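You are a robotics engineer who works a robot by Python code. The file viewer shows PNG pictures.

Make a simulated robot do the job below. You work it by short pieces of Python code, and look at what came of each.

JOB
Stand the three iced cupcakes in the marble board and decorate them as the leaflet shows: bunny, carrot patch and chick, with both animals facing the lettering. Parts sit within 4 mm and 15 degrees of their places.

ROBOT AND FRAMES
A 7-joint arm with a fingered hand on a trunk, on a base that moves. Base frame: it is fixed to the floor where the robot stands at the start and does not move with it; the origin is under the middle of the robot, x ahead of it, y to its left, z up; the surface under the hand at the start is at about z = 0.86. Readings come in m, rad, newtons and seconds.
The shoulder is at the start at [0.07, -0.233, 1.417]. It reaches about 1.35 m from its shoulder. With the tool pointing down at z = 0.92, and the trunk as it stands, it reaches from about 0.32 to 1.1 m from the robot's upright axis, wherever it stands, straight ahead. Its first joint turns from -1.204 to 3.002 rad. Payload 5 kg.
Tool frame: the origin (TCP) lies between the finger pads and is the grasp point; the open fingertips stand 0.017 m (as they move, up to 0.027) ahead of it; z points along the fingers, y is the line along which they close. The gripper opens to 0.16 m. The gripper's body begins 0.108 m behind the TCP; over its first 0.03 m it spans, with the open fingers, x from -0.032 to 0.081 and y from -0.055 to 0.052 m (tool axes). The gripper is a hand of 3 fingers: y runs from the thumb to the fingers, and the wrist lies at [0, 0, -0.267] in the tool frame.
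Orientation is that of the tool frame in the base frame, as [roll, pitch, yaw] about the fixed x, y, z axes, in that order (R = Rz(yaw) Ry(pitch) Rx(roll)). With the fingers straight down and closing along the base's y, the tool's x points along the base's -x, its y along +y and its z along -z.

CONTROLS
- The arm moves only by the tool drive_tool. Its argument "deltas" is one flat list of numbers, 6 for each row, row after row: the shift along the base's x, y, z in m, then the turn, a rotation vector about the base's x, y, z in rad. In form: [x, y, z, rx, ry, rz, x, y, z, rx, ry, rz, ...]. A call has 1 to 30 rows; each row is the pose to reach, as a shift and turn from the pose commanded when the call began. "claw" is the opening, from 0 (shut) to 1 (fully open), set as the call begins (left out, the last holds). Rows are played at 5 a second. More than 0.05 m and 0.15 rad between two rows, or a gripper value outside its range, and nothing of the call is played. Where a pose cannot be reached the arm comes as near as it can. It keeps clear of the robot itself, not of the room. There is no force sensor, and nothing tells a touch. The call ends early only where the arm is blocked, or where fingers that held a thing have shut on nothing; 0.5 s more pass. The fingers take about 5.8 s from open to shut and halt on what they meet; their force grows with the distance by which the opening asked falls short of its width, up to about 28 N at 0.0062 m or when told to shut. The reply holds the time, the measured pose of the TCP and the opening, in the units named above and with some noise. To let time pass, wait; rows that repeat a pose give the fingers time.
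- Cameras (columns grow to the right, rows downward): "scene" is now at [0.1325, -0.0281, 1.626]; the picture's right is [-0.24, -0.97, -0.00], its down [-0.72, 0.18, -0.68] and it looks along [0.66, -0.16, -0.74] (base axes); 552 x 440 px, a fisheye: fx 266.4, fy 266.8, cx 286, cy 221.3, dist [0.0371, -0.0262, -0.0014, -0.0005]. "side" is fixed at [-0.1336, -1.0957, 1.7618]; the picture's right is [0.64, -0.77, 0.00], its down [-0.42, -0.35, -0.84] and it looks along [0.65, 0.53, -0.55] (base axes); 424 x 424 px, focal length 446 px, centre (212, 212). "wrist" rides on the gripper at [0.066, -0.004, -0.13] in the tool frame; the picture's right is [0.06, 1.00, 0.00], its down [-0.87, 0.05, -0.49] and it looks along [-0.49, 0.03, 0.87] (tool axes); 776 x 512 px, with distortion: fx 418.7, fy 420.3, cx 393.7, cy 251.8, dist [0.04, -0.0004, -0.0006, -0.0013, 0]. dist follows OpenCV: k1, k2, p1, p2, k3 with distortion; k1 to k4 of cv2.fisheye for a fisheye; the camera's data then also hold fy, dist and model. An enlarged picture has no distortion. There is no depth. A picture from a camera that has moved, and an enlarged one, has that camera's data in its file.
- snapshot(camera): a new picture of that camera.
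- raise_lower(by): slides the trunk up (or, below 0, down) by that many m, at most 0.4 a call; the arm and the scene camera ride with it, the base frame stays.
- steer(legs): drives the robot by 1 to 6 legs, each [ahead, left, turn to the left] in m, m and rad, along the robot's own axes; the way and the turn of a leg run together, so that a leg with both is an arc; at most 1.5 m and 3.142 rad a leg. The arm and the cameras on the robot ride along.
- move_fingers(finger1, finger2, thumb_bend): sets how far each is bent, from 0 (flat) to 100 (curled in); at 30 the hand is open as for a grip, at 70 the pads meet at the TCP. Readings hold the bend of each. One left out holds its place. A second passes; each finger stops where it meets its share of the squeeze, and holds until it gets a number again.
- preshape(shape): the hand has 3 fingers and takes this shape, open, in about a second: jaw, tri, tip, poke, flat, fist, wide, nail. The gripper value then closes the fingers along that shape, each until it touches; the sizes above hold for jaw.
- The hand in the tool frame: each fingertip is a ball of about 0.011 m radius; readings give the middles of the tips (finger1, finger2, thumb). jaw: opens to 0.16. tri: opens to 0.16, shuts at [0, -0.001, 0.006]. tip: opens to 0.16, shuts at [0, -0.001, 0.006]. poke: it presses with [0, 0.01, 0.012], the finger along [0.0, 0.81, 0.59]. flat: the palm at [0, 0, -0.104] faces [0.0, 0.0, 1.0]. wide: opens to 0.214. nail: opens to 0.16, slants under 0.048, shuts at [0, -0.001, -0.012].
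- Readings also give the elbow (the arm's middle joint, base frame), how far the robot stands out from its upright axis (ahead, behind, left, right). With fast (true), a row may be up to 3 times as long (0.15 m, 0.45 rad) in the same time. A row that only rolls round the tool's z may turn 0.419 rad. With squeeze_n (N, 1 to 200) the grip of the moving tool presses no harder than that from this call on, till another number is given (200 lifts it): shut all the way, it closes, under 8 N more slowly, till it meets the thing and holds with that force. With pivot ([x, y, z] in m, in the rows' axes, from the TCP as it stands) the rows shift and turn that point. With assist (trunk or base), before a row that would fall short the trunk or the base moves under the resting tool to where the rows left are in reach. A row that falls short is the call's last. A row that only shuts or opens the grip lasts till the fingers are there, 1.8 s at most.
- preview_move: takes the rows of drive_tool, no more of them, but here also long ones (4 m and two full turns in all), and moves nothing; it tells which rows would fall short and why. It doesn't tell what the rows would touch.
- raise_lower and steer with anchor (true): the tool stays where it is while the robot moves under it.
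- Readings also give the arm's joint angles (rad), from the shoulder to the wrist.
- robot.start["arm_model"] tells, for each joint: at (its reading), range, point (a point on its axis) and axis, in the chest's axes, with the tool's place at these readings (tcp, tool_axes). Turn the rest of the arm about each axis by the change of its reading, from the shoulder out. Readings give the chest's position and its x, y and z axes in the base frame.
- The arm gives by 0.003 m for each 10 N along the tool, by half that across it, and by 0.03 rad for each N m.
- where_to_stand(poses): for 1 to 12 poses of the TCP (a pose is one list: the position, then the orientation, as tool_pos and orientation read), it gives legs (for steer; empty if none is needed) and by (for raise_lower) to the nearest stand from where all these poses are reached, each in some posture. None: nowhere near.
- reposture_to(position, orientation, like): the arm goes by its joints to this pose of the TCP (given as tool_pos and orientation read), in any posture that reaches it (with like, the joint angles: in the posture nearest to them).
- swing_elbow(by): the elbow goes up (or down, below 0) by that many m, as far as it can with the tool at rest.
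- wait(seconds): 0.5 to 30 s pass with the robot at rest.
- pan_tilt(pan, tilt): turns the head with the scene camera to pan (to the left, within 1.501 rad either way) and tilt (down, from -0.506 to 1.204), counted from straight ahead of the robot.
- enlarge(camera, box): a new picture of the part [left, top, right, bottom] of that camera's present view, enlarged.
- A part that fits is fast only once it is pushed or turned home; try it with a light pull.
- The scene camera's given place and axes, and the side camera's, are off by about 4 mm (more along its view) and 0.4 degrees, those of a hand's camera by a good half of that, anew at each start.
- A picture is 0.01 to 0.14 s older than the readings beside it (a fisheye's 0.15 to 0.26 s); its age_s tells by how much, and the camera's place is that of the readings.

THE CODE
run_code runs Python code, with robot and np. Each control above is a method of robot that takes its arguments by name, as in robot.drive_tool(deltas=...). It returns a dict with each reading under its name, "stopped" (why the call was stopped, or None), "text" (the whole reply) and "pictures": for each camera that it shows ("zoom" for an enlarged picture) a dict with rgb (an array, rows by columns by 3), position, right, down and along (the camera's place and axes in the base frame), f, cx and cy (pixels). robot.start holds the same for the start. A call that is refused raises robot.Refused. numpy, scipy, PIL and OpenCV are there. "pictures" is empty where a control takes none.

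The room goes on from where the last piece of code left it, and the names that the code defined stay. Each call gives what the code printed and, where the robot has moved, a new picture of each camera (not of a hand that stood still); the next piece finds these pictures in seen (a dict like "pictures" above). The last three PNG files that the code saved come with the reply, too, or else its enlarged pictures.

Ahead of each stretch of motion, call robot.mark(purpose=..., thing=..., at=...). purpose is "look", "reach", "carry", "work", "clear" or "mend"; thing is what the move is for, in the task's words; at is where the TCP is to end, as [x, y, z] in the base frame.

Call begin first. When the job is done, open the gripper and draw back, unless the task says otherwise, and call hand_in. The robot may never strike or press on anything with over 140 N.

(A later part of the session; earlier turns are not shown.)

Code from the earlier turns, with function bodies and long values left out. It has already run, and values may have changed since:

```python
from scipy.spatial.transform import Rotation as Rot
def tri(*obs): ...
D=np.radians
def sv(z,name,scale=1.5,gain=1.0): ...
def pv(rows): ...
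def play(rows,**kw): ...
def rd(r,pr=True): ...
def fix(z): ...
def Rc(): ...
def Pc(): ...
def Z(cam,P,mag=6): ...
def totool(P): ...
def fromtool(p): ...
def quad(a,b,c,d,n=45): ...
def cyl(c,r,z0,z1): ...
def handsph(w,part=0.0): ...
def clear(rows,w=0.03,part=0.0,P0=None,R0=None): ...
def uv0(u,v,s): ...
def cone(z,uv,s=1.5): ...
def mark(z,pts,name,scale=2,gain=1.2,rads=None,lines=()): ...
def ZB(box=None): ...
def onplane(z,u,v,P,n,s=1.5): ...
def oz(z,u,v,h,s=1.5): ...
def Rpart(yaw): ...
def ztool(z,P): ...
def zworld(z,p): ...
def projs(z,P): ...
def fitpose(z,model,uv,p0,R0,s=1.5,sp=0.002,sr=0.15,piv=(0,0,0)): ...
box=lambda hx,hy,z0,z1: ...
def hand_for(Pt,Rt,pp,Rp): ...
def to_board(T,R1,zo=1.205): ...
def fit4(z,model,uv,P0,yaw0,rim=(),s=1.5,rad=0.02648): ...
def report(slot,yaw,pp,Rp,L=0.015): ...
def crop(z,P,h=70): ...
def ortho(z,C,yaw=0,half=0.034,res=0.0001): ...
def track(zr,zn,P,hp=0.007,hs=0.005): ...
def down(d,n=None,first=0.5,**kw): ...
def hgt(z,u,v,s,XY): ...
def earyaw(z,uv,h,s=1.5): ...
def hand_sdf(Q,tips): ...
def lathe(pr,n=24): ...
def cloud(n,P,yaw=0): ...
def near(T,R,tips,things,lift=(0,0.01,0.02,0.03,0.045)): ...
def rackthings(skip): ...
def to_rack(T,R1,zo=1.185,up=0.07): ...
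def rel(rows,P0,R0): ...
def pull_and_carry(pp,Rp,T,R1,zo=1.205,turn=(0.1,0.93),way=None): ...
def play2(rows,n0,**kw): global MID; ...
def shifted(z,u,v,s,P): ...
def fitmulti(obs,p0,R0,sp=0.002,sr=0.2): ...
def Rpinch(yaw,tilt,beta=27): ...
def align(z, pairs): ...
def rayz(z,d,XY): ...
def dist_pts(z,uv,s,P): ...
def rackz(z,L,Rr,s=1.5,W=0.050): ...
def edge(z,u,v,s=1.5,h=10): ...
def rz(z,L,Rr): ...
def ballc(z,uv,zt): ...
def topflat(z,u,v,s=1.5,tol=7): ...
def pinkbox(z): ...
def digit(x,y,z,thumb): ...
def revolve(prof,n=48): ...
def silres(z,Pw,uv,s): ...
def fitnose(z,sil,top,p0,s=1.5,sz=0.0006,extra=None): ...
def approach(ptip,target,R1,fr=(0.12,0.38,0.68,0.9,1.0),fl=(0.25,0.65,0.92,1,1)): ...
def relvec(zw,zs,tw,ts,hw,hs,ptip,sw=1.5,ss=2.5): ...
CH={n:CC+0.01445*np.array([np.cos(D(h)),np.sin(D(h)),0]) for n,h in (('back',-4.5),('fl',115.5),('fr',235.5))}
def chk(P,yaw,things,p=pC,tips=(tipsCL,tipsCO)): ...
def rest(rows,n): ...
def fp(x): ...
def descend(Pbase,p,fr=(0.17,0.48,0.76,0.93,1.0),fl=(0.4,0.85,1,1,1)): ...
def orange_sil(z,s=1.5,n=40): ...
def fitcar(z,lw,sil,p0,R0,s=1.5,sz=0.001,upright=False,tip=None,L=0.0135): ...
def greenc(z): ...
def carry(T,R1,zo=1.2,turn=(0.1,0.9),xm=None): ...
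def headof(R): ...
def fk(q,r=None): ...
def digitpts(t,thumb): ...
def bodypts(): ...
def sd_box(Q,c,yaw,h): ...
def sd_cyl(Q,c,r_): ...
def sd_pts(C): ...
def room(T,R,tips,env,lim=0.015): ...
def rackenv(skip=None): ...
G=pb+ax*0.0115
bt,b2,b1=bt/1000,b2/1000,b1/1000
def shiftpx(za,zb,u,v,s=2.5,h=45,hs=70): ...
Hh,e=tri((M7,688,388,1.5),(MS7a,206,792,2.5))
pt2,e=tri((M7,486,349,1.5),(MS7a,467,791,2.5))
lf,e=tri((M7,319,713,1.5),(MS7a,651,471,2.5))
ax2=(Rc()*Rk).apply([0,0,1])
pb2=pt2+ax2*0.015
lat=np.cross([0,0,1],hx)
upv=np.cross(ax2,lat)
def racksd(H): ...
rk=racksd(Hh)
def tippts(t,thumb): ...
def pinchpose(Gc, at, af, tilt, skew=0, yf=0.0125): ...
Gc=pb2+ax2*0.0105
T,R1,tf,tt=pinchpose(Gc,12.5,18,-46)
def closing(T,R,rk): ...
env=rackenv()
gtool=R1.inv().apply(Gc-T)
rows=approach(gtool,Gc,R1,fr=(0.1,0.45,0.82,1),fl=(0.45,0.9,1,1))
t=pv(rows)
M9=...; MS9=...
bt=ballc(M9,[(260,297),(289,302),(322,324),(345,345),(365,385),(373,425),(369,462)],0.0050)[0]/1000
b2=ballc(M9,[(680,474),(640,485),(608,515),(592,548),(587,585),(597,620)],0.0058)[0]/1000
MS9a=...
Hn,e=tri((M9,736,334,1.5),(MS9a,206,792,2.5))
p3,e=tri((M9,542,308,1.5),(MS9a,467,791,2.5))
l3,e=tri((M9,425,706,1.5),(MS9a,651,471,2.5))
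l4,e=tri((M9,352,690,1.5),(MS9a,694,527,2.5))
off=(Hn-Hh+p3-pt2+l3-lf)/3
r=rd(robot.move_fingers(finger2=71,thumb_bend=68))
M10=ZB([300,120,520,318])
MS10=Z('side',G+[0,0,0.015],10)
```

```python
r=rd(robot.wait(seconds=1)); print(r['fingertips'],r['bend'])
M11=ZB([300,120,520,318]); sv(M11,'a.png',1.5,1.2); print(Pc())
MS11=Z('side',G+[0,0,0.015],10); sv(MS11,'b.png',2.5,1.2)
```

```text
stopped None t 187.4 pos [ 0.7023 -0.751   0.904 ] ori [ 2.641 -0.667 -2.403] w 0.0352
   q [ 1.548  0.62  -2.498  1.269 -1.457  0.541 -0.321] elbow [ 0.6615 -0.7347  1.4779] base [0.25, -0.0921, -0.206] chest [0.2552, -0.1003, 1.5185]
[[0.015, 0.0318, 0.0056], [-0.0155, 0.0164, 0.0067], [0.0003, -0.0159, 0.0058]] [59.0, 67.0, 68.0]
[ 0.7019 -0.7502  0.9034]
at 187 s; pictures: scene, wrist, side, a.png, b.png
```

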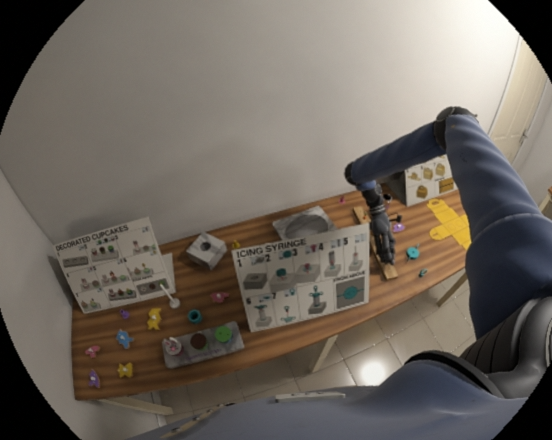

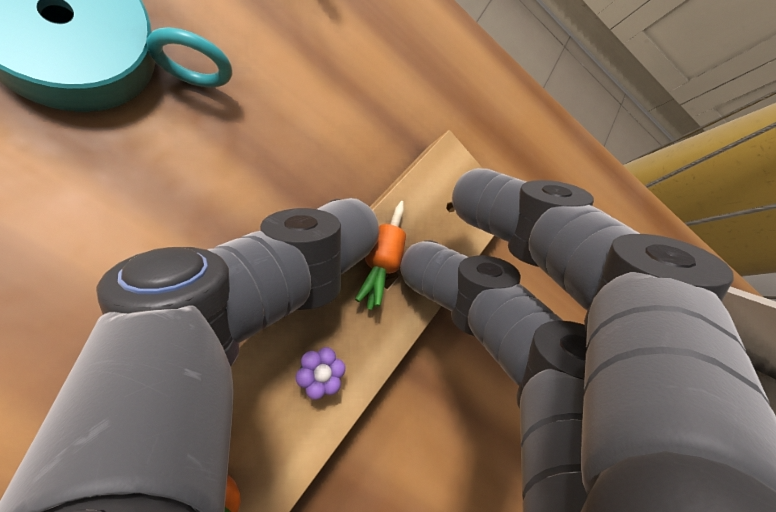

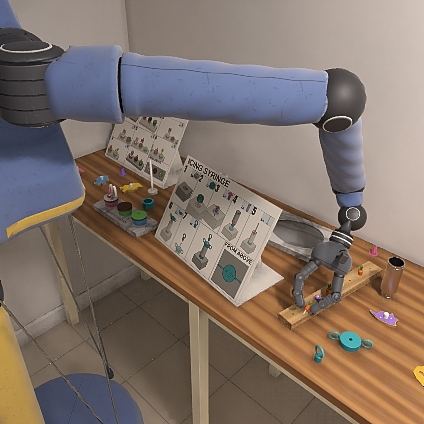

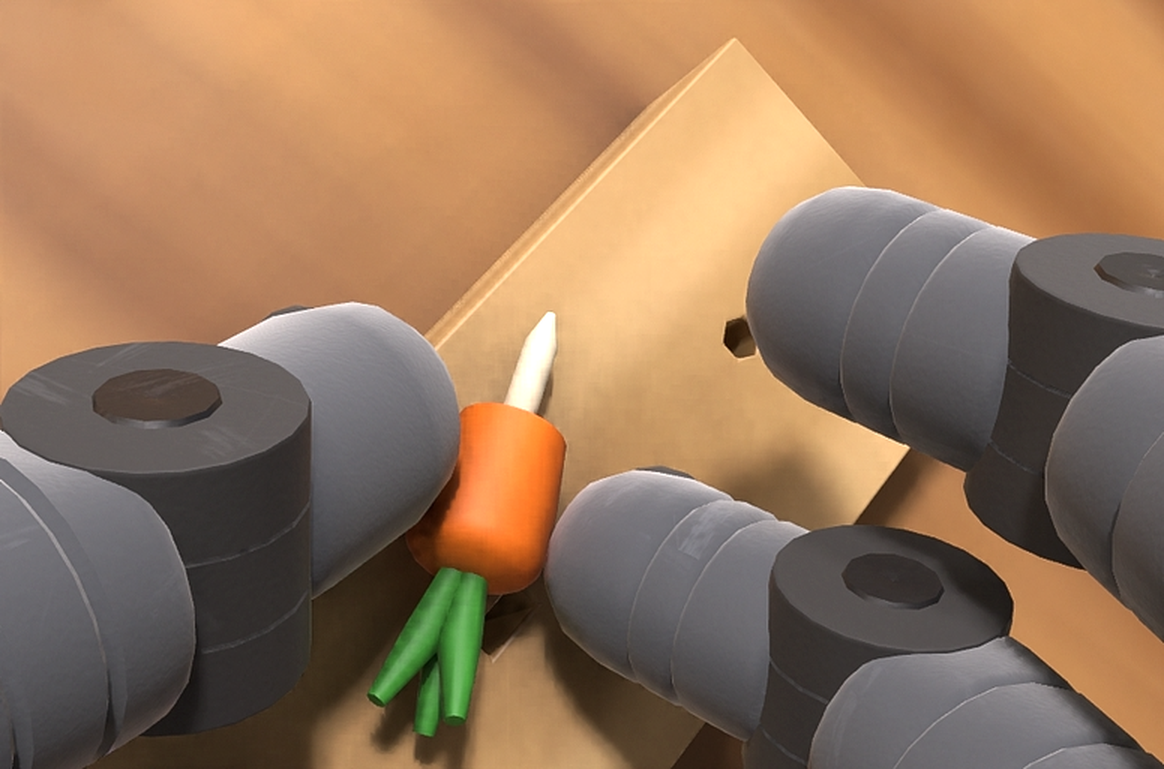

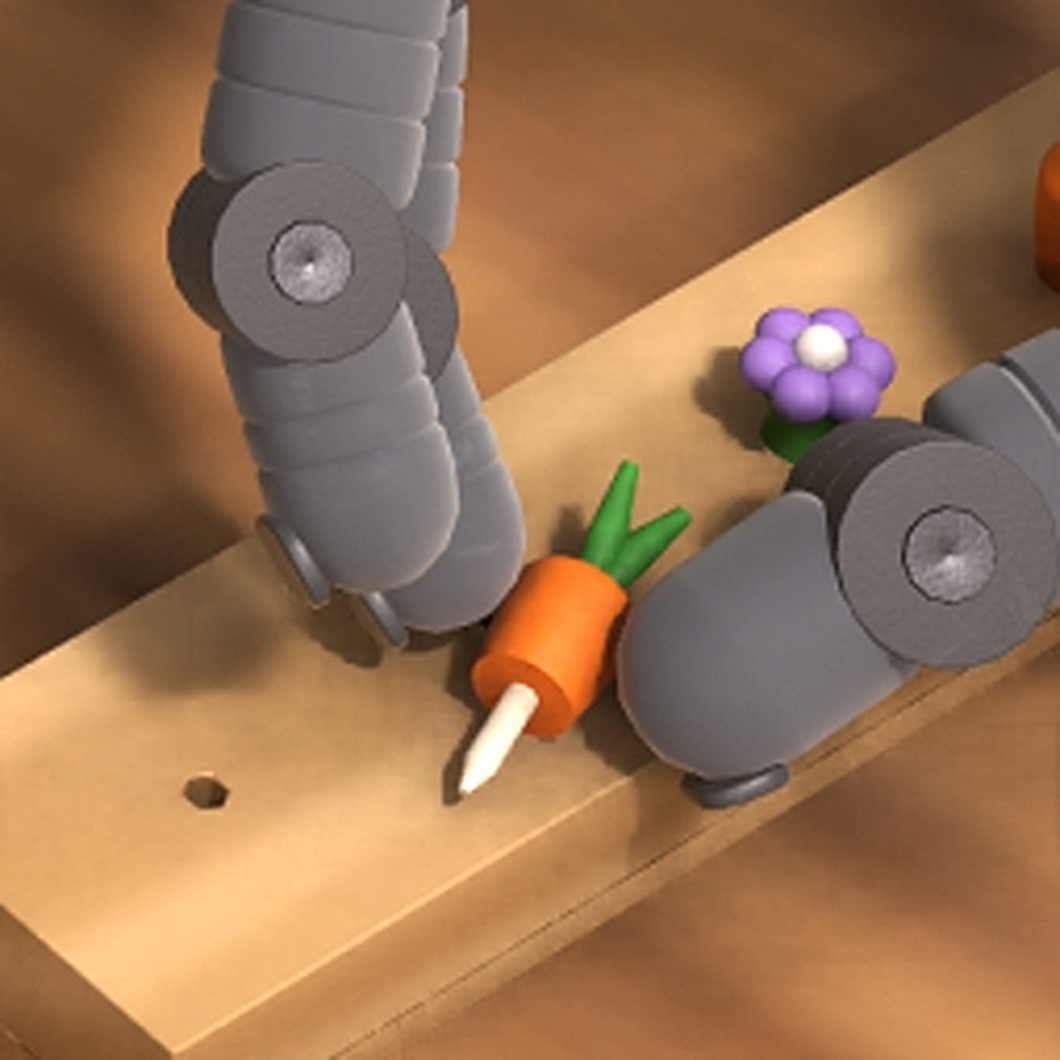

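```python
r=rd(robot.move_fingers(finger2=70,thumb_bend=70.5)); print(r['fingertips'],r['bend'])
M12=ZB([300,120,520,318]); sv(M12,'a.png',1.5,1.2); print(Pc())
MS12=Z('side',G+[0,0,0.015],10); sv(MS12,'b.png',2.5,1.2)
```

```text
stopped None t 188.3 pos [ 0.7028 -0.7515  0.9041] ori [ 2.641 -0.666 -2.404] w 0.0323
   q [ 1.548  0.62  -2.498  1.269 -1.457  0.543 -0.321] elbow [ 0.6615 -0.7347  1.4779] base [0.25, -0.0922, -0.206] chest [0.2554, -0.1006, 1.5185]
[[0.015, 0.0318, 0.0056], [-0.0155, 0.0164, 0.0067], [0.0004, -0.0124, 0.005]] [59.0, 67.0, 70.0]
[ 0.7028 -0.7512  0.9037]
at 188 s; pictures: scene, wrist, side, a.png, b.png
```

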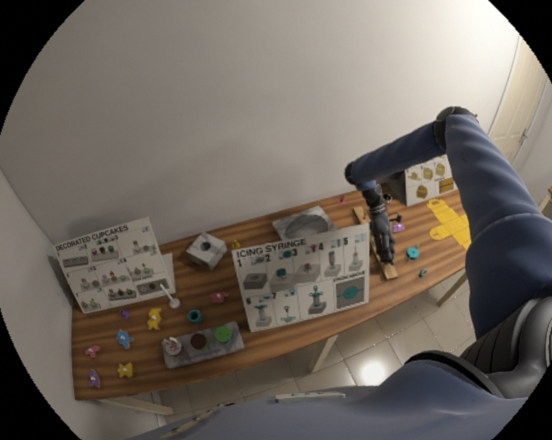

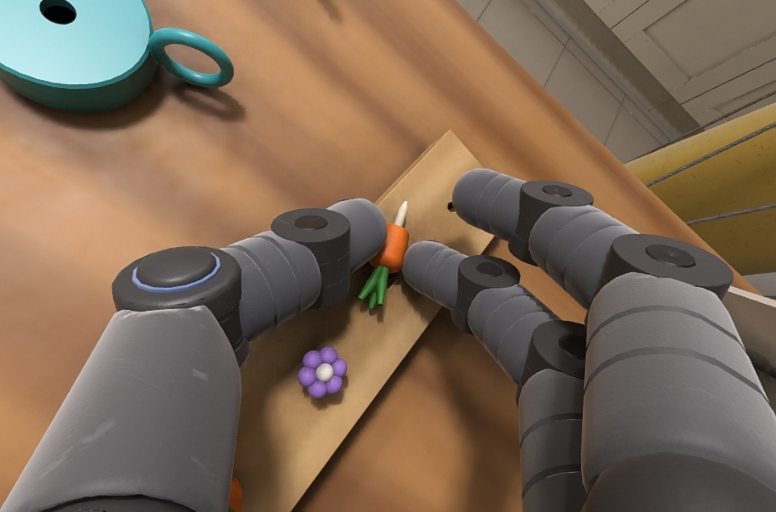

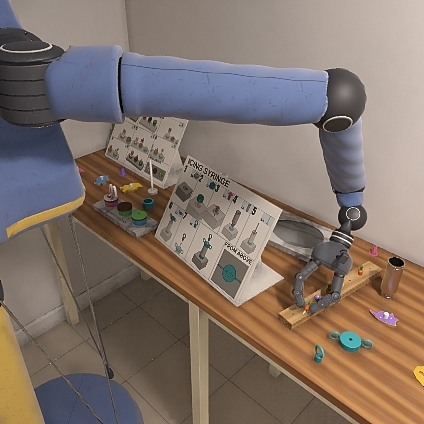

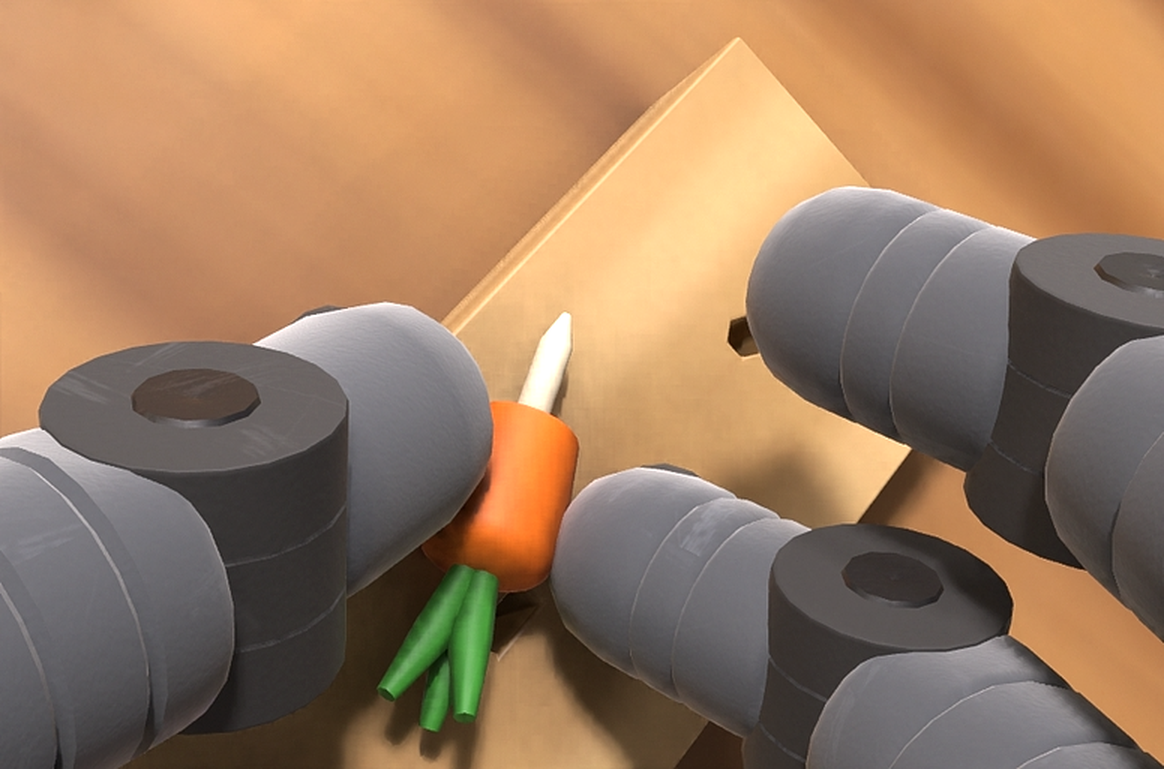

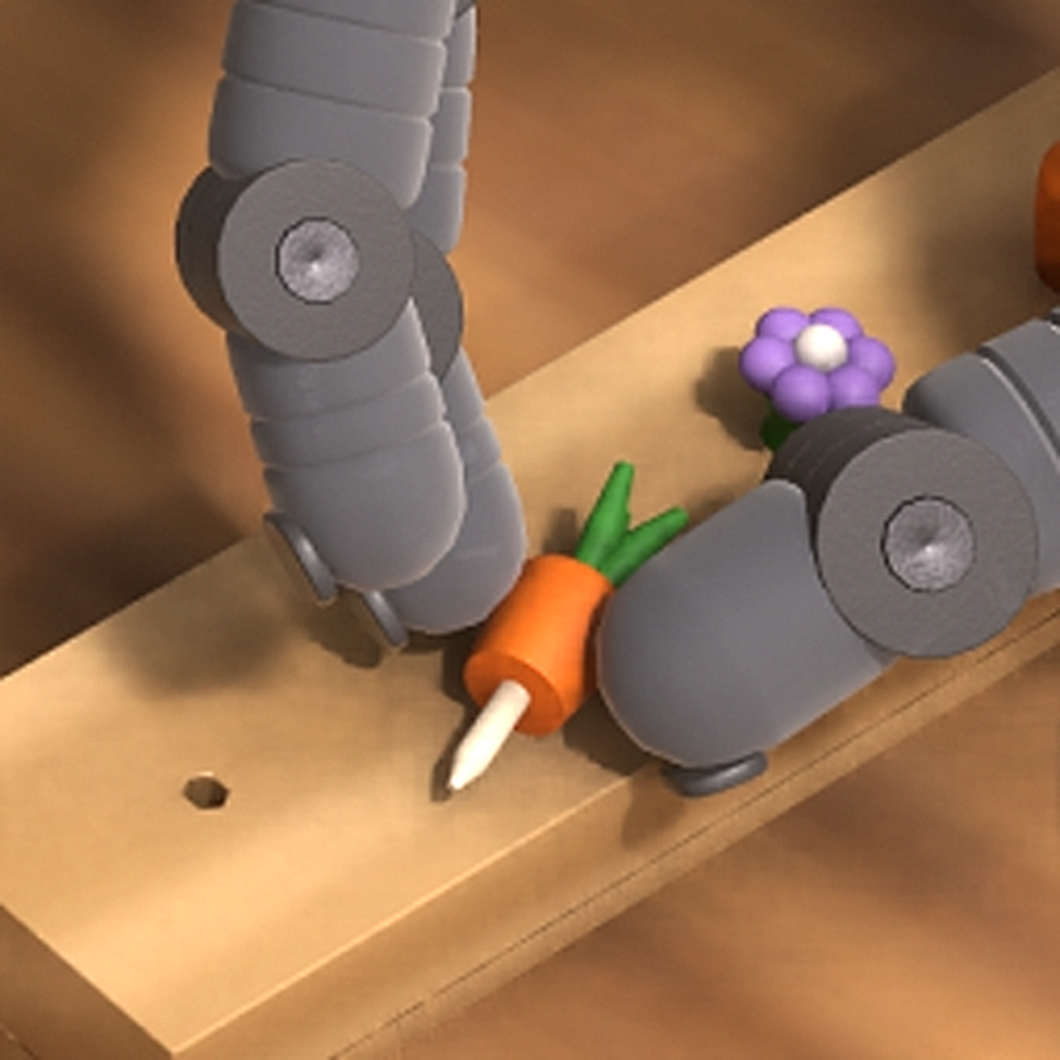

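```python
robot.mark(purpose='carry',thing='carrot',at=[float(x) for x in CH['fl']+[-0.01,0,0.02]])
play([[0,0,0.002,0,0,0],[0,0,0.005,0,0,0],[0,0,0.008,0,0,0]])
M13=ZB([300,120,520,318]); sv(M13,'a.png',1.5,1.2); print(Pc())
MS13=Z('side',G+[0,0,0.015],10); sv(MS13,'b.png',2.5,1.2)
```

```text
stopped None t 189.4 pos [ 0.6992 -0.7516  0.9102] ori [ 2.646 -0.668 -2.403] w 0.0328
   q [ 1.56   0.628 -2.496  1.285 -1.463  0.536 -0.318] elbow [ 0.6605 -0.7389  1.4843] base [0.25, -0.0921, -0.206] chest [0.2554, -0.1006, 1.5185]
   tips [[0.015, 0.0318, 0.0056], [-0.0155, 0.0164, 0.0067], [0.0001, -0.0133, 0.0051]] bend [59.0, 67.0, 70.0]
[ 0.7001 -0.7527  0.911 ]
at 189 s; pictures: scene, wrist, side, a.png, b.png
```

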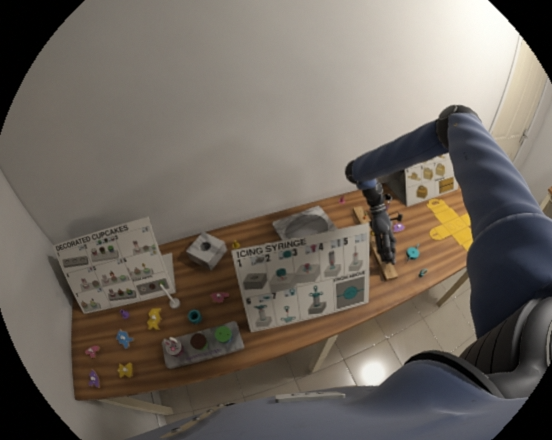

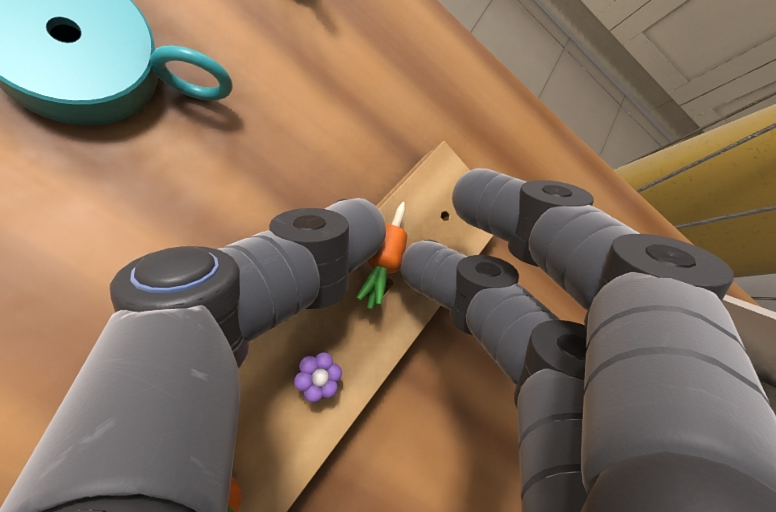

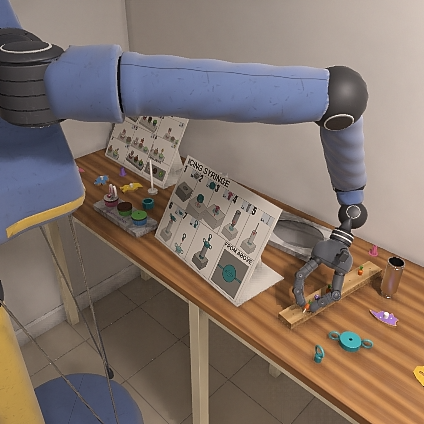

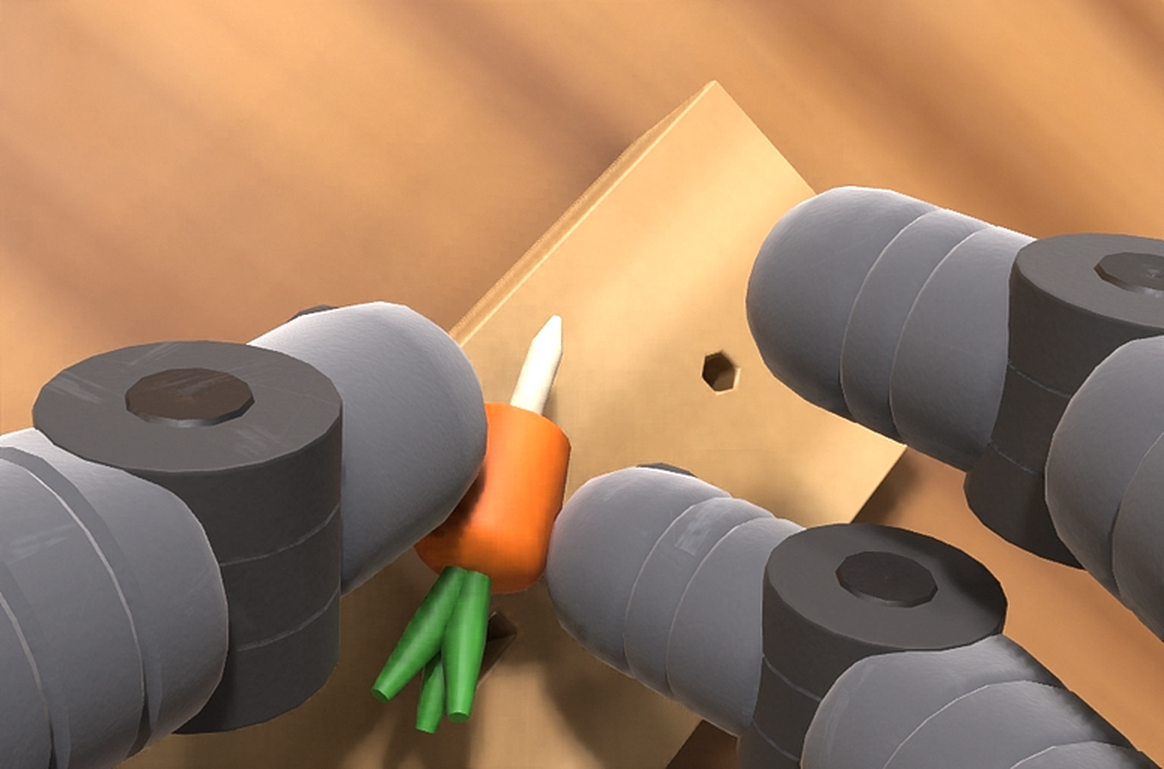

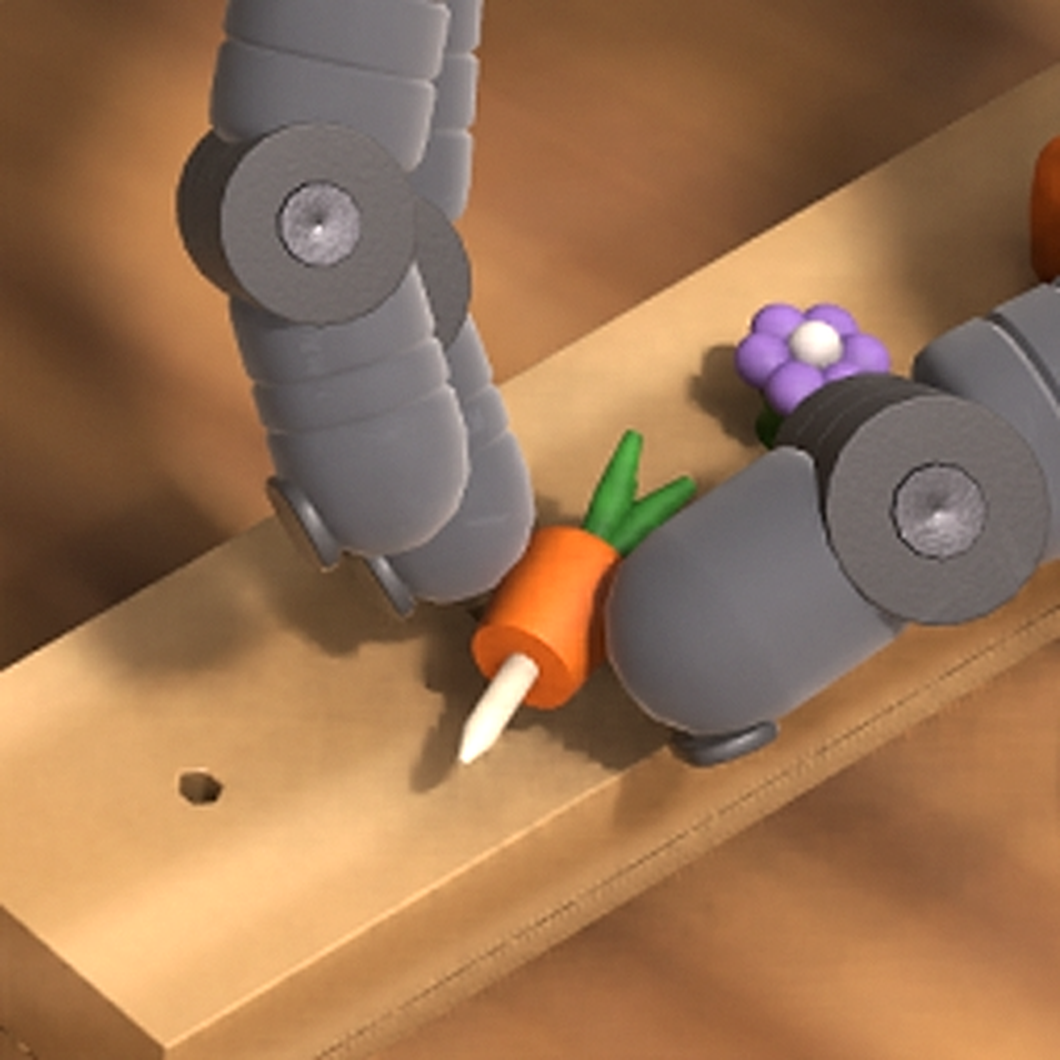

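```python
r=rd(robot.wait(seconds=1.5)); print(r['fingertips'],r['bend'])
M14=ZB([300,120,520,318]); MS14=Z('side',G+[0,0,0.015],10)
for p in [(545,345),(510,570),(430,690),(380,330),(600,520)]: print(p,shiftpx(M13,M14,*p,s=1.5,h=22,hs=15))
M15=ZB([320,190,460,320]); sv(M15,'a.png',1.5,1.2); sv(MS14,'b.png',2.5,1.2)
```

```text
stopped None t 190.9 pos [ 0.6996 -0.7513  0.9102] ori [ 2.643 -0.669 -2.404] w 0.0321
   q [ 1.56   0.628 -2.496  1.285 -1.463  0.538 -0.318] elbow [ 0.6587 -0.737   1.4826] base [0.25, -0.0921, -0.206] chest [0.2554, -0.1007, 1.5185]
[[0.015, 0.0318, 0.0056], [-0.0152, 0.0153, 0.0075], [0.0007, -0.0125, 0.0047]] [59.0, 67.0, 70.0]
Traceback (most recent call last):
  File "code141", line 3, in <module>
    for p in [(545,345),(510,570),(430,690),(380,330),(600,520)]: print(p,shiftpx(M13,M14,*p,s=1.5,h=22,hs=15))
                                                                          ~~~~~~~^^^^^^^^^^^^^^^^^^^^^^^^^^^^^
  File "code129", line 5, in shiftpx
    return np.array([u0+j+pk_(*m[i,j-1:j+2])-(u-h),v0+i+pk_(*m[i-1:i+2,j])-(v-h)])*s
                                                        ~~~^^^^^^^^^^^^^^^
TypeError: shiftpx.<locals>.<lambda>() missing 1 required positional argument: 'r'
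at 191 s; pictures: scene, wrist, side, 699_zoom.png, 701_zoom.png
```

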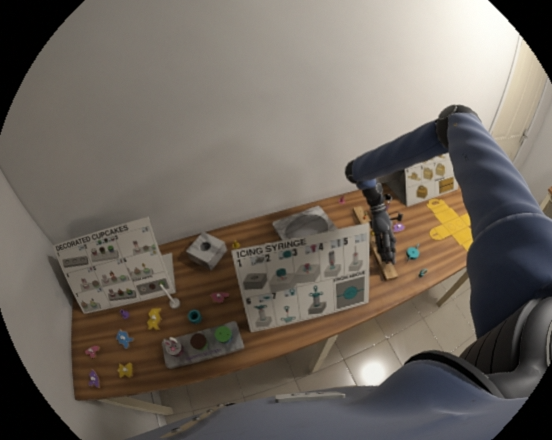

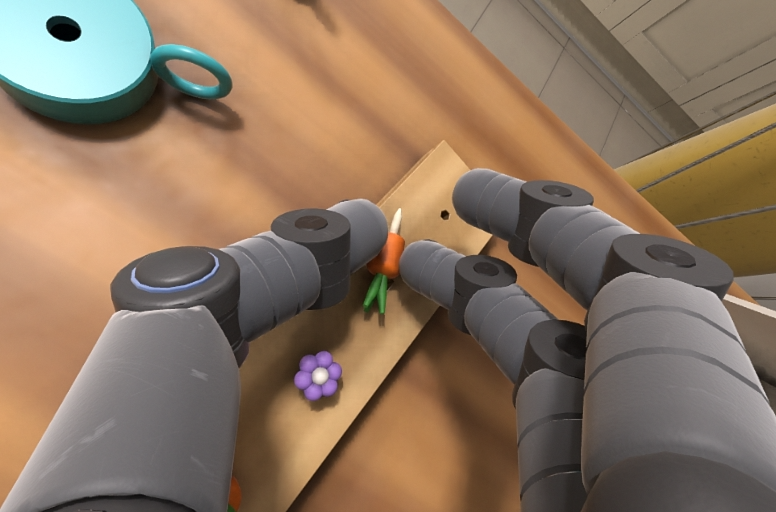

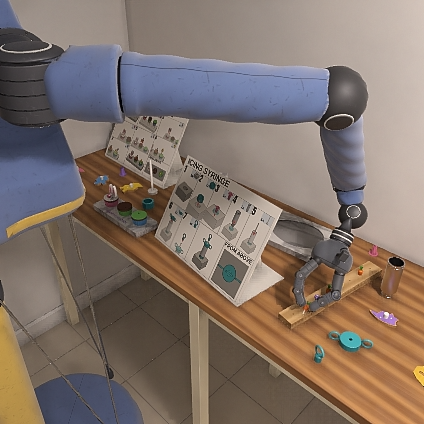

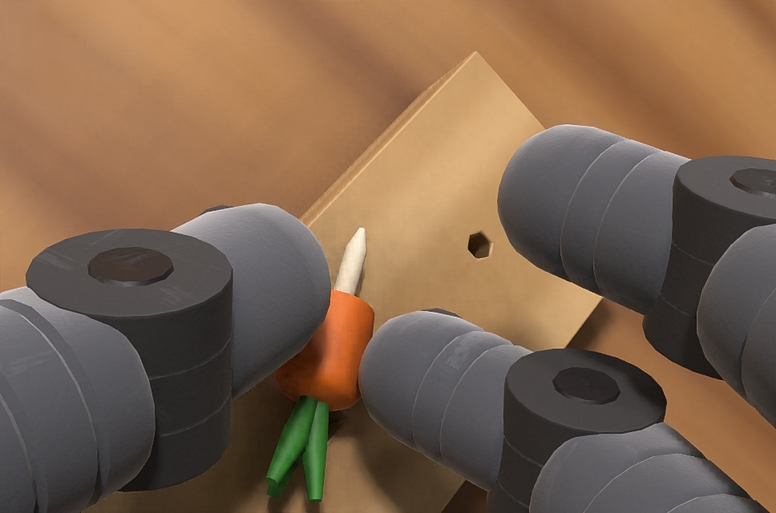

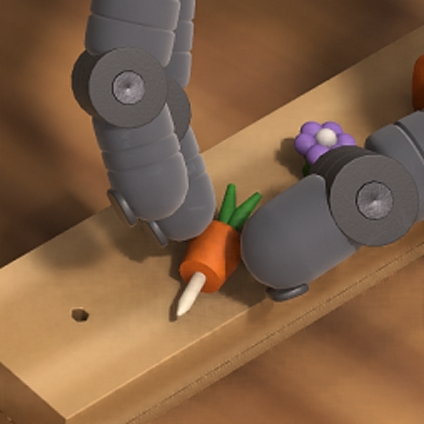

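```python
M15=ZB([320,190,460,330]); sv(M15,'a.png',1.5,1.2); sv(MS14,'b.png',2.5,1.2)
MC=Z('scene',G+[0,0,0.015],10); sv(MC,'c.png',2,1.3); print(Pc())
```

```text
[ 0.7004 -0.7524  0.9111]
at 191 s; pictures: a.png, b.png, c.png
```

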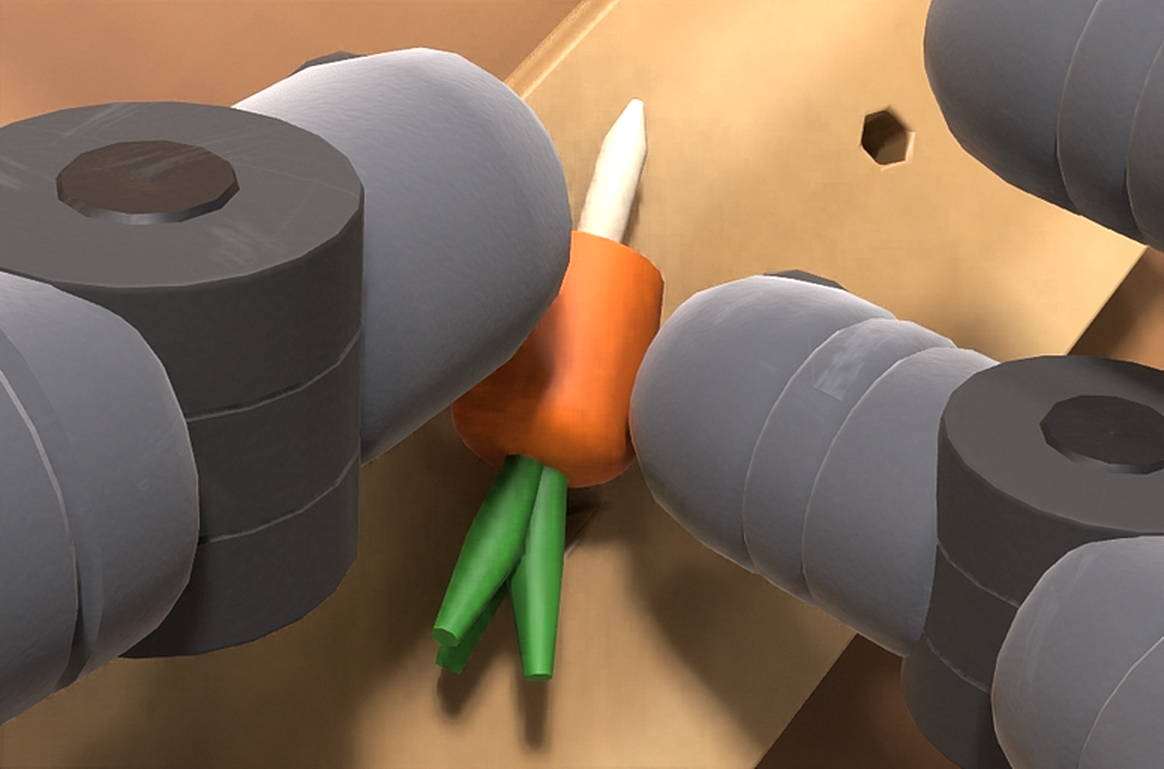

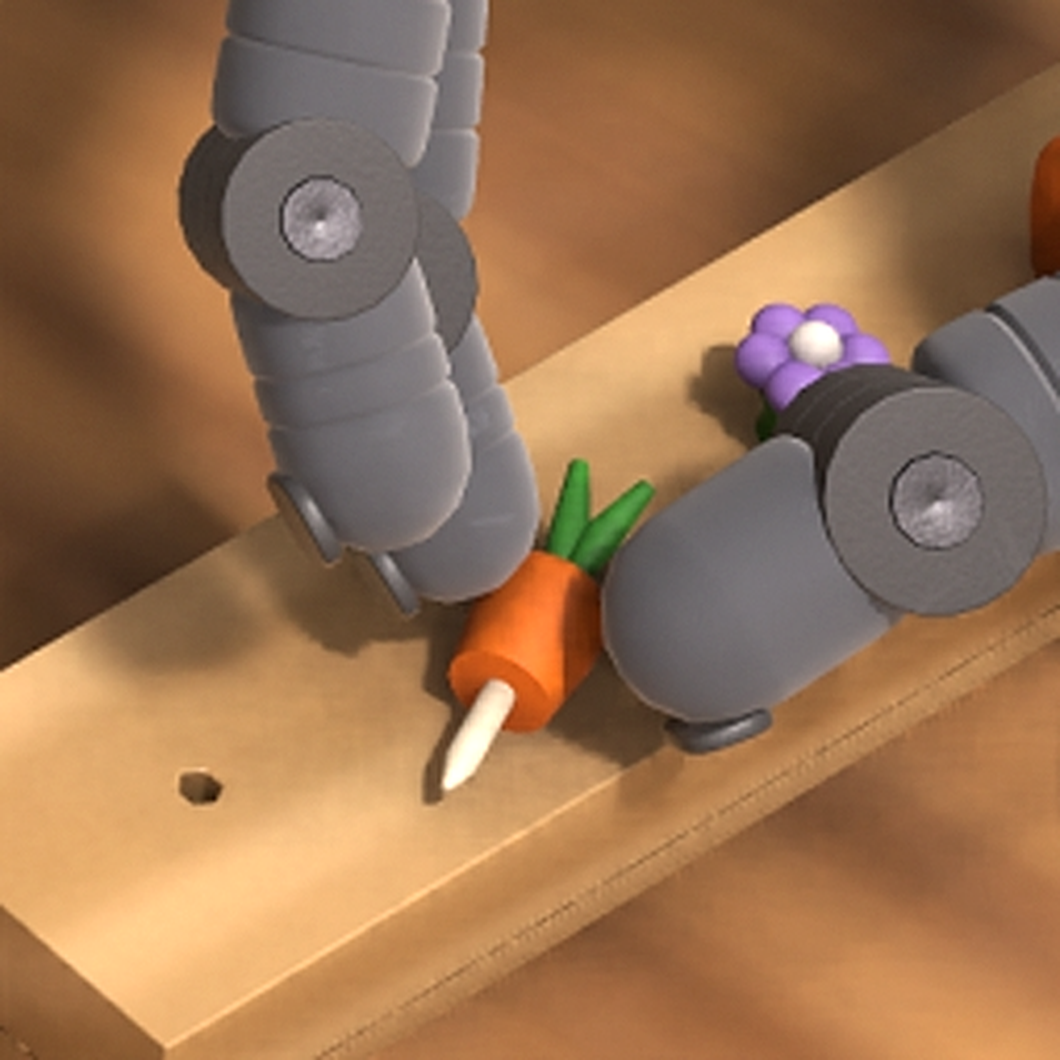

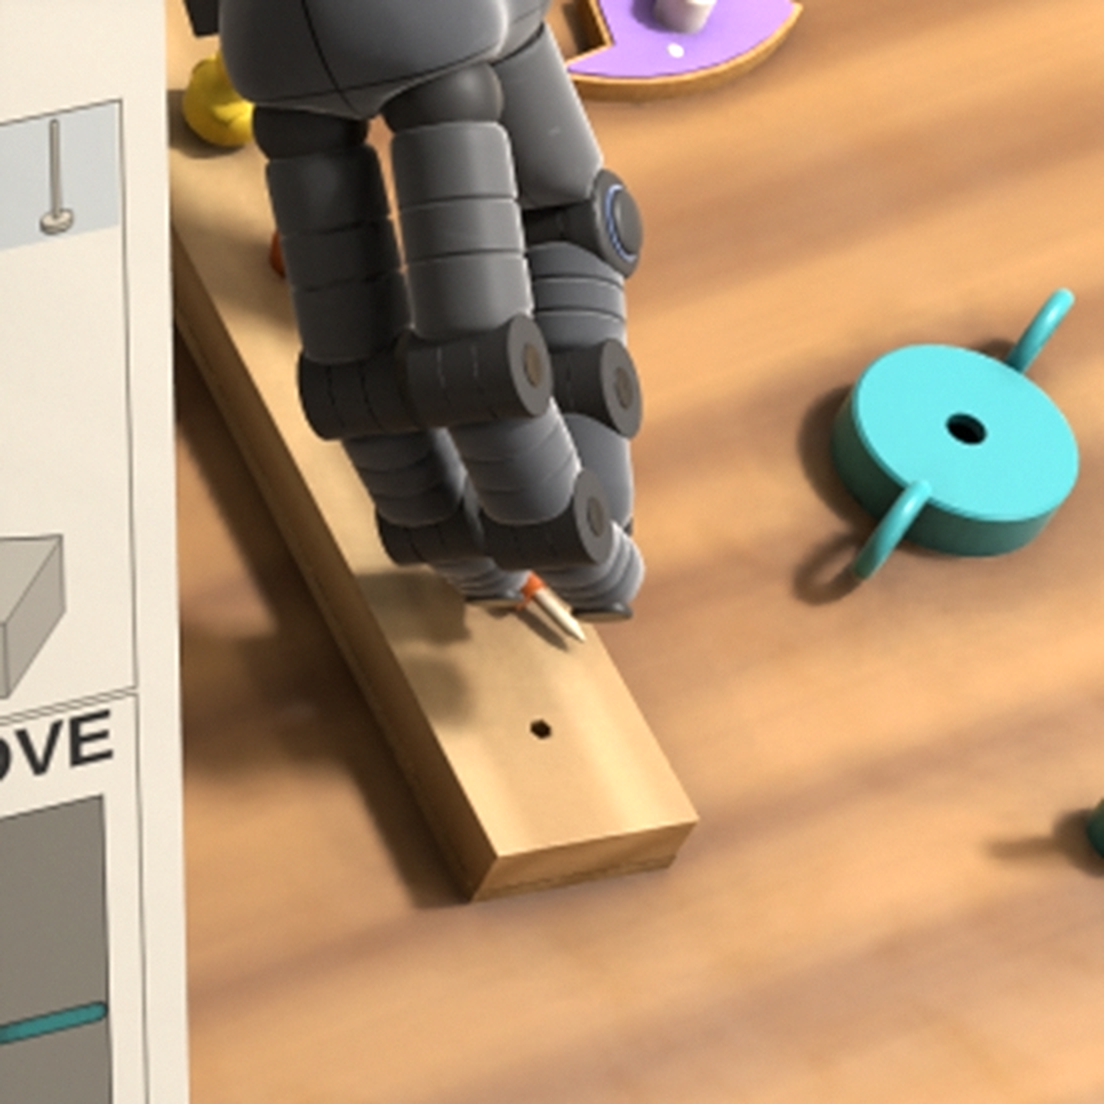

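```python
bt=ballc(M15,[(420,47),(458,54),(500,81),(530,110),(558,160),(569,215),(569,265),(555,303)],0.0050)[0]/1000
b2=ballc(M15,[(755,275),(700,290),(660,330),(638,370),(630,425),(640,475),(665,510)],0.0068)[0]/1000; print(bt,b2)
MSa=align(MS14,[(fromtool(bt),cone(MS14,[(640,526),(615,556),(602,600),(608,648),(633,690),(675,718),(725,720)],2.5)[0]),(fromtool(b1),cone(MS14,[(464,424),(471,459),(460,501),(427,537),(381,551),(341,542)],2.5)[0]),(fromtool(b2),cone(MS14,[(530,465),(538,505),(531,550),(502,587),(460,602),(420,598)],2.5)[0])])
Hh,e=tri((M15,887,137,1.5),(MSa,200,787,2.5)); print('hole',Hh,e*1000)
pt2,e=tri((M15,636,101,1.5),(MSa,448,787,2.5)); print('tip',pt2,e*1000)
l3,e=tri((M15,538,675,1.5),(MSa,579,463,2.5)); l4,e2=tri((M15,445,637,1.5),(MSa,647,486,2.5)); print(e*1000,e2*1000,np.linalg.norm(l3-l4))
m=(l3+l4)/2; a0=(m-pt2)/np.linalg.norm(m-pt2); w=np.cross(a0,l3-l4); w/=np.linalg.norm(w); w*=np.sign(w[2]); c=m-w*0.0022
ax2=(c-pt2)/np.linalg.norm(c-pt2); pb2=pt2+ax2*0.015; print(ax2,np.linalg.norm(c-pt2),'base h',pb2[2]-Hh[2])
hd=np.degrees(np.arctan2(ax2[1],ax2[0])); hx=np.array([np.cos(D(hd)),np.sin(D(hd)),0]); lat=np.cross([0,0,1],hx); upv=np.cross(ax2,lat); RY=-14.8; rdir=np.array([np.cos(D(RY)),np.sin(D(RY)),0]); rn=np.cross([0,0,1],rdir); rk=racksd(Hh)
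for n,t_ in (('thumb',bt),('finger',b2)):
    q=fromtool(t_)-pb2; print(n,'along/lat/up',np.round([q@ax2*1000,q@lat*1000,q@upv*1000],1),'dist',np.hypot(q@lat,q@upv)*1000)
def nailbox(t,thumb):
    x,J,rr,jr=digit(*t,thumb); e=(J[0]-J[1])/np.linalg.norm(J[0]-J[1]); s=-1 if thumb else 1; n=np.array([0,e[2],-e[1]])*s; k=1.13 if thumb else 1
    return np.array([J[0]+k*0.001*(n*9+e*9.5+np.array([sx*6.6,0,0])) for sx in (-1,1)])
_tp=tippts
def tippts(t,thumb): return np.vstack([_tp(t,thumb),nailbox(t,thumb)])
print('heading',hd)
for tilt in (-46,-40,-33,-25):
  for ed in (0.008,0.0065,0.005):
    Gc=pb2+ax2*0.0105; Gc=Gc-lat*(0.0247+(Gc-Hh)@rn-ed)/(lat@rn); best=None
    for af in np.arange(14,36,1.):
        for at in np.arange(-30,20,1.):
            if best and at+af>=best[0]: break
            T,R,tf,tt=pinchpose(Gc,at,af,tilt,yf=0.0145)
            if rk(R.apply(tippts(tt,True))+T).min()>0.0003:
                if rk(R.apply(tippts(tf,False))+T).min()>0.0003: best=(at+af,at,af,round(((R.apply(digitpts(tt,True))+T)[:,2].min()-Hh[2]+0.021)*1000,1),round(np.degrees(np.arccos(-R.apply([0,0,1])@ax2)),1))
                break
    print('tilt',tilt,'edge',ed,'axis h',round((Gc[2]-Hh[2])*1000,1),'phi',best[0]/2,'at af table ins',np.array(best[1:]))
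```

```text
[ 0.0001 -0.0132  0.005 ] [-0.014   0.0139  0.0068]
align [[ 1.4948 -1.7898  0.7524]
 [ 1.8607 -1.0651  1.3388]
 [ 2.0119 -1.3225  1.3828]]
hole [ 0.6635 -0.7263  0.8833] [0.1569 0.1569]
tip [ 0.6761 -0.7485  0.888 ] [0.1944 0.1944]
[0.0209 0.0209] [0.1107 0.1107] 0.007651341541403871
[0.9841 0.1376 0.1128] 0.046430582801984234 base h 0.006401821269838237
thumb along/lat/up [  9.6 -18.5  12. ] dist 22.093976485585802
finger along/lat/up [10.8 11.9 12.1] dist 17.001585736818843
heading 7.9577513262565445
tilt -46 edge 0.008 axis h 7.6 phi 10.5 at af table ins [-1.  22.  14.3 37. ]
tilt -46 edge 0.0065 axis h 7.6 phi 7.0 at af table ins [-7.  21.  12.7 36.7]
tilt -46 edge 0.005 axis h 7.6 phi 4.5 at af table ins [-11.   20.   11.6  36.6]
tilt -40 edge 0.008 axis h 7.6 phi 11.0 at af table ins [-1.  23.  13.9 43. ]
tilt -40 edge 0.0065 axis h 7.6 phi 9.5 at af table ins [-4.  23.  13.1 42.8]
tilt -40 edge 0.005 axis h 7.6 phi 4.5 at af table ins [-12.   21.   10.9  42.4]
tilt -33 edge 0.008 axis h 7.6 phi 11.5 at af table ins [-1.  24.  13.5 49.9]
tilt -33 edge 0.0065 axis h 7.6 phi 10.0 at af table ins [-4.  24.  12.7 49.7]
tilt -33 edge 0.005 axis h 7.6 phi 4.5 at af table ins [-13.   22.   10.3  49.2]
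tilt -25 edge 0.008 axis h 7.6 phi 13.0 at af table ins [ 1. 25. 14. 58.]
tilt -25 edge 0.0065 axis h 7.6 phi 10.0 at af table ins [-4.  24.  12.6 57.8]
tilt -25 edge 0.005 axis h 7.6 phi 5.5 at af table ins [-12.   23.   10.5  57.3]
at 191 s; pictures: none, as the robot has not moved
```

```python
def posefrom(Bf,incl,hdg,tilt,tf,tt):
    h=np.array([np.cos(D(hdg)),np.sin(D(hdg)),0]); l=np.cross([0,0,1],h); n=l*np.cos(D(incl))+np.array([0,0,1.])*np.sin(D(incl))
    z=-np.array([0,0,1.])*np.cos(D(tilt))+h*np.sin(D(tilt)); z=Rot.from_rotvec(h*D(incl)).apply(z)
    R=Rot.align_vectors([n,z],[(tf-tt)/np.linalg.norm(tf-tt),[0,0,1]],weights=[1e4,1])[0]; return Bf-R.apply(tf),R
tf=np.array([-0.0143,0.0150,0.0058]); ttc=np.array([0.0002,-0.0160,0.005]); tto=np.array([0.0002,-0.0200,0.005])
G0=pb2+ax2*0.0100; apex=G0-hx*0.060; S=(0.0247+(G0-Hh)@rn-0.0062)/np.cos(D(17)); print('push',S*1000)
n0=fromtool(tf)-fromtool(ttc); print('incl now',np.degrees(np.arcsin(n0[2]/np.linalg.norm(n0))))
poses=[]
for s,lt,u,inc,tl in [(0,15.0,12.5,3,-45.5),(0,17.0,10.0,3,-45),(0,16.6,7.8,3,-44.5),(0.2,16,7.5,6,-44),(0.4,16,7.3,9,-43.5),(0.6,16,7.2,11.5,-43),(0.8,16,7.1,14,-42.5),(1,16,7.0,15.5,-42)]:
    a=-np.degrees(s*S/0.060); Gs=apex+Rpart(a).apply(G0-apex); Bf=Gs+Rpart(a).apply(lat)*lt/1000+[0,0,u/1000]
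    T,R=posefrom(Bf,inc,hd+a,tl,tf,ttc); poses.append((T,R))
    print(s,'rack: thumb',round(rk(R.apply(tippts(tto,True))+T).min()*1000,1),'finger',round(rk(R.apply(tippts(tf,False))+T).min()*1000,1),'thumb-axis',round(np.linalg.norm(R.apply(tto)+T-Gs)*1000,1),'edge',round((0.0247+(Gs-Hh)@rn)*1000,1),'table',round(((R.apply(digitpts(tto,True))+T)[:,2].min()-Hh[2]+0.021)*1000,1))
rows=np.array([np.r_[T-Pc(),(R*Rc().inv()).as_rotvec()] for T,R in poses]); print(rows); t=pv(rows)
pv(np.vstack([rows,rows[-1]+[0,0,0.015,0,0,0]])); print(room(T-[0,0,0.0029],R,[b1,tf,tto],env,0.03))
```

```text
push 10.323646789955866
incl now 3.5453886532990198
0 rack: thumb 5.0 finger 6.4 thumb-axis 24.6 edge 16.1 table 23.4
0 rack: thumb 3.0 finger 3.9 thumb-axis 21.8 edge 16.1 table 20.9
0 rack: thumb 1.6 finger 1.6 thumb-axis 21.7 edge 16.1 table 18.7
0.2 rack: thumb 0.6 finger 1.4 thumb-axis 21.7 edge 14.2 table 16.4
0.4 rack: thumb 0.2 finger 1.4 thumb-axis 21.2 edge 12.2 table 14.3
0.6 rack: thumb 0.9 finger 1.5 thumb-axis 20.9 edge 10.2 table 12.6
0.8 rack: thumb 1.1 finger 1.5 thumb-axis 20.7 edge 8.3 table 11.0
1 rack: thumb 2.7 finger 1.6 thumb-axis 20.6 edge 6.3 table 10.0
[[ 0.0002  0.0021 -0.0003 -0.0079 -0.0134  0.0328]
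 [-0.0001  0.0041 -0.0029 -0.0069 -0.022   0.0323]
 [-0.0001  0.0036 -0.0051 -0.0058 -0.0307  0.0318]
 [ 0.      0.0007 -0.0064  0.0466 -0.0337 -0.0042]
 [-0.     -0.0017 -0.0077  0.0989 -0.0385 -0.0405]
 [-0.0001 -0.0039 -0.0088  0.1424 -0.0456 -0.077 ]
 [-0.0003 -0.0061 -0.0098  0.1857 -0.0542 -0.1137]
 [-0.0006 -0.0082 -0.0105  0.2112 -0.065  -0.1502]]
8 rows: every row is in reach
9 rows: every row is in reach
{'f1-rack': 25.7, 'f2-rack': 3.0, 'f2-table': 24.0, 'th-rack': 3.5, 'th-table': 10.0, 'th-teal': 24.9, 'th-flower': 28.0}
at 191 s; pictures: scene, wrist, side
```

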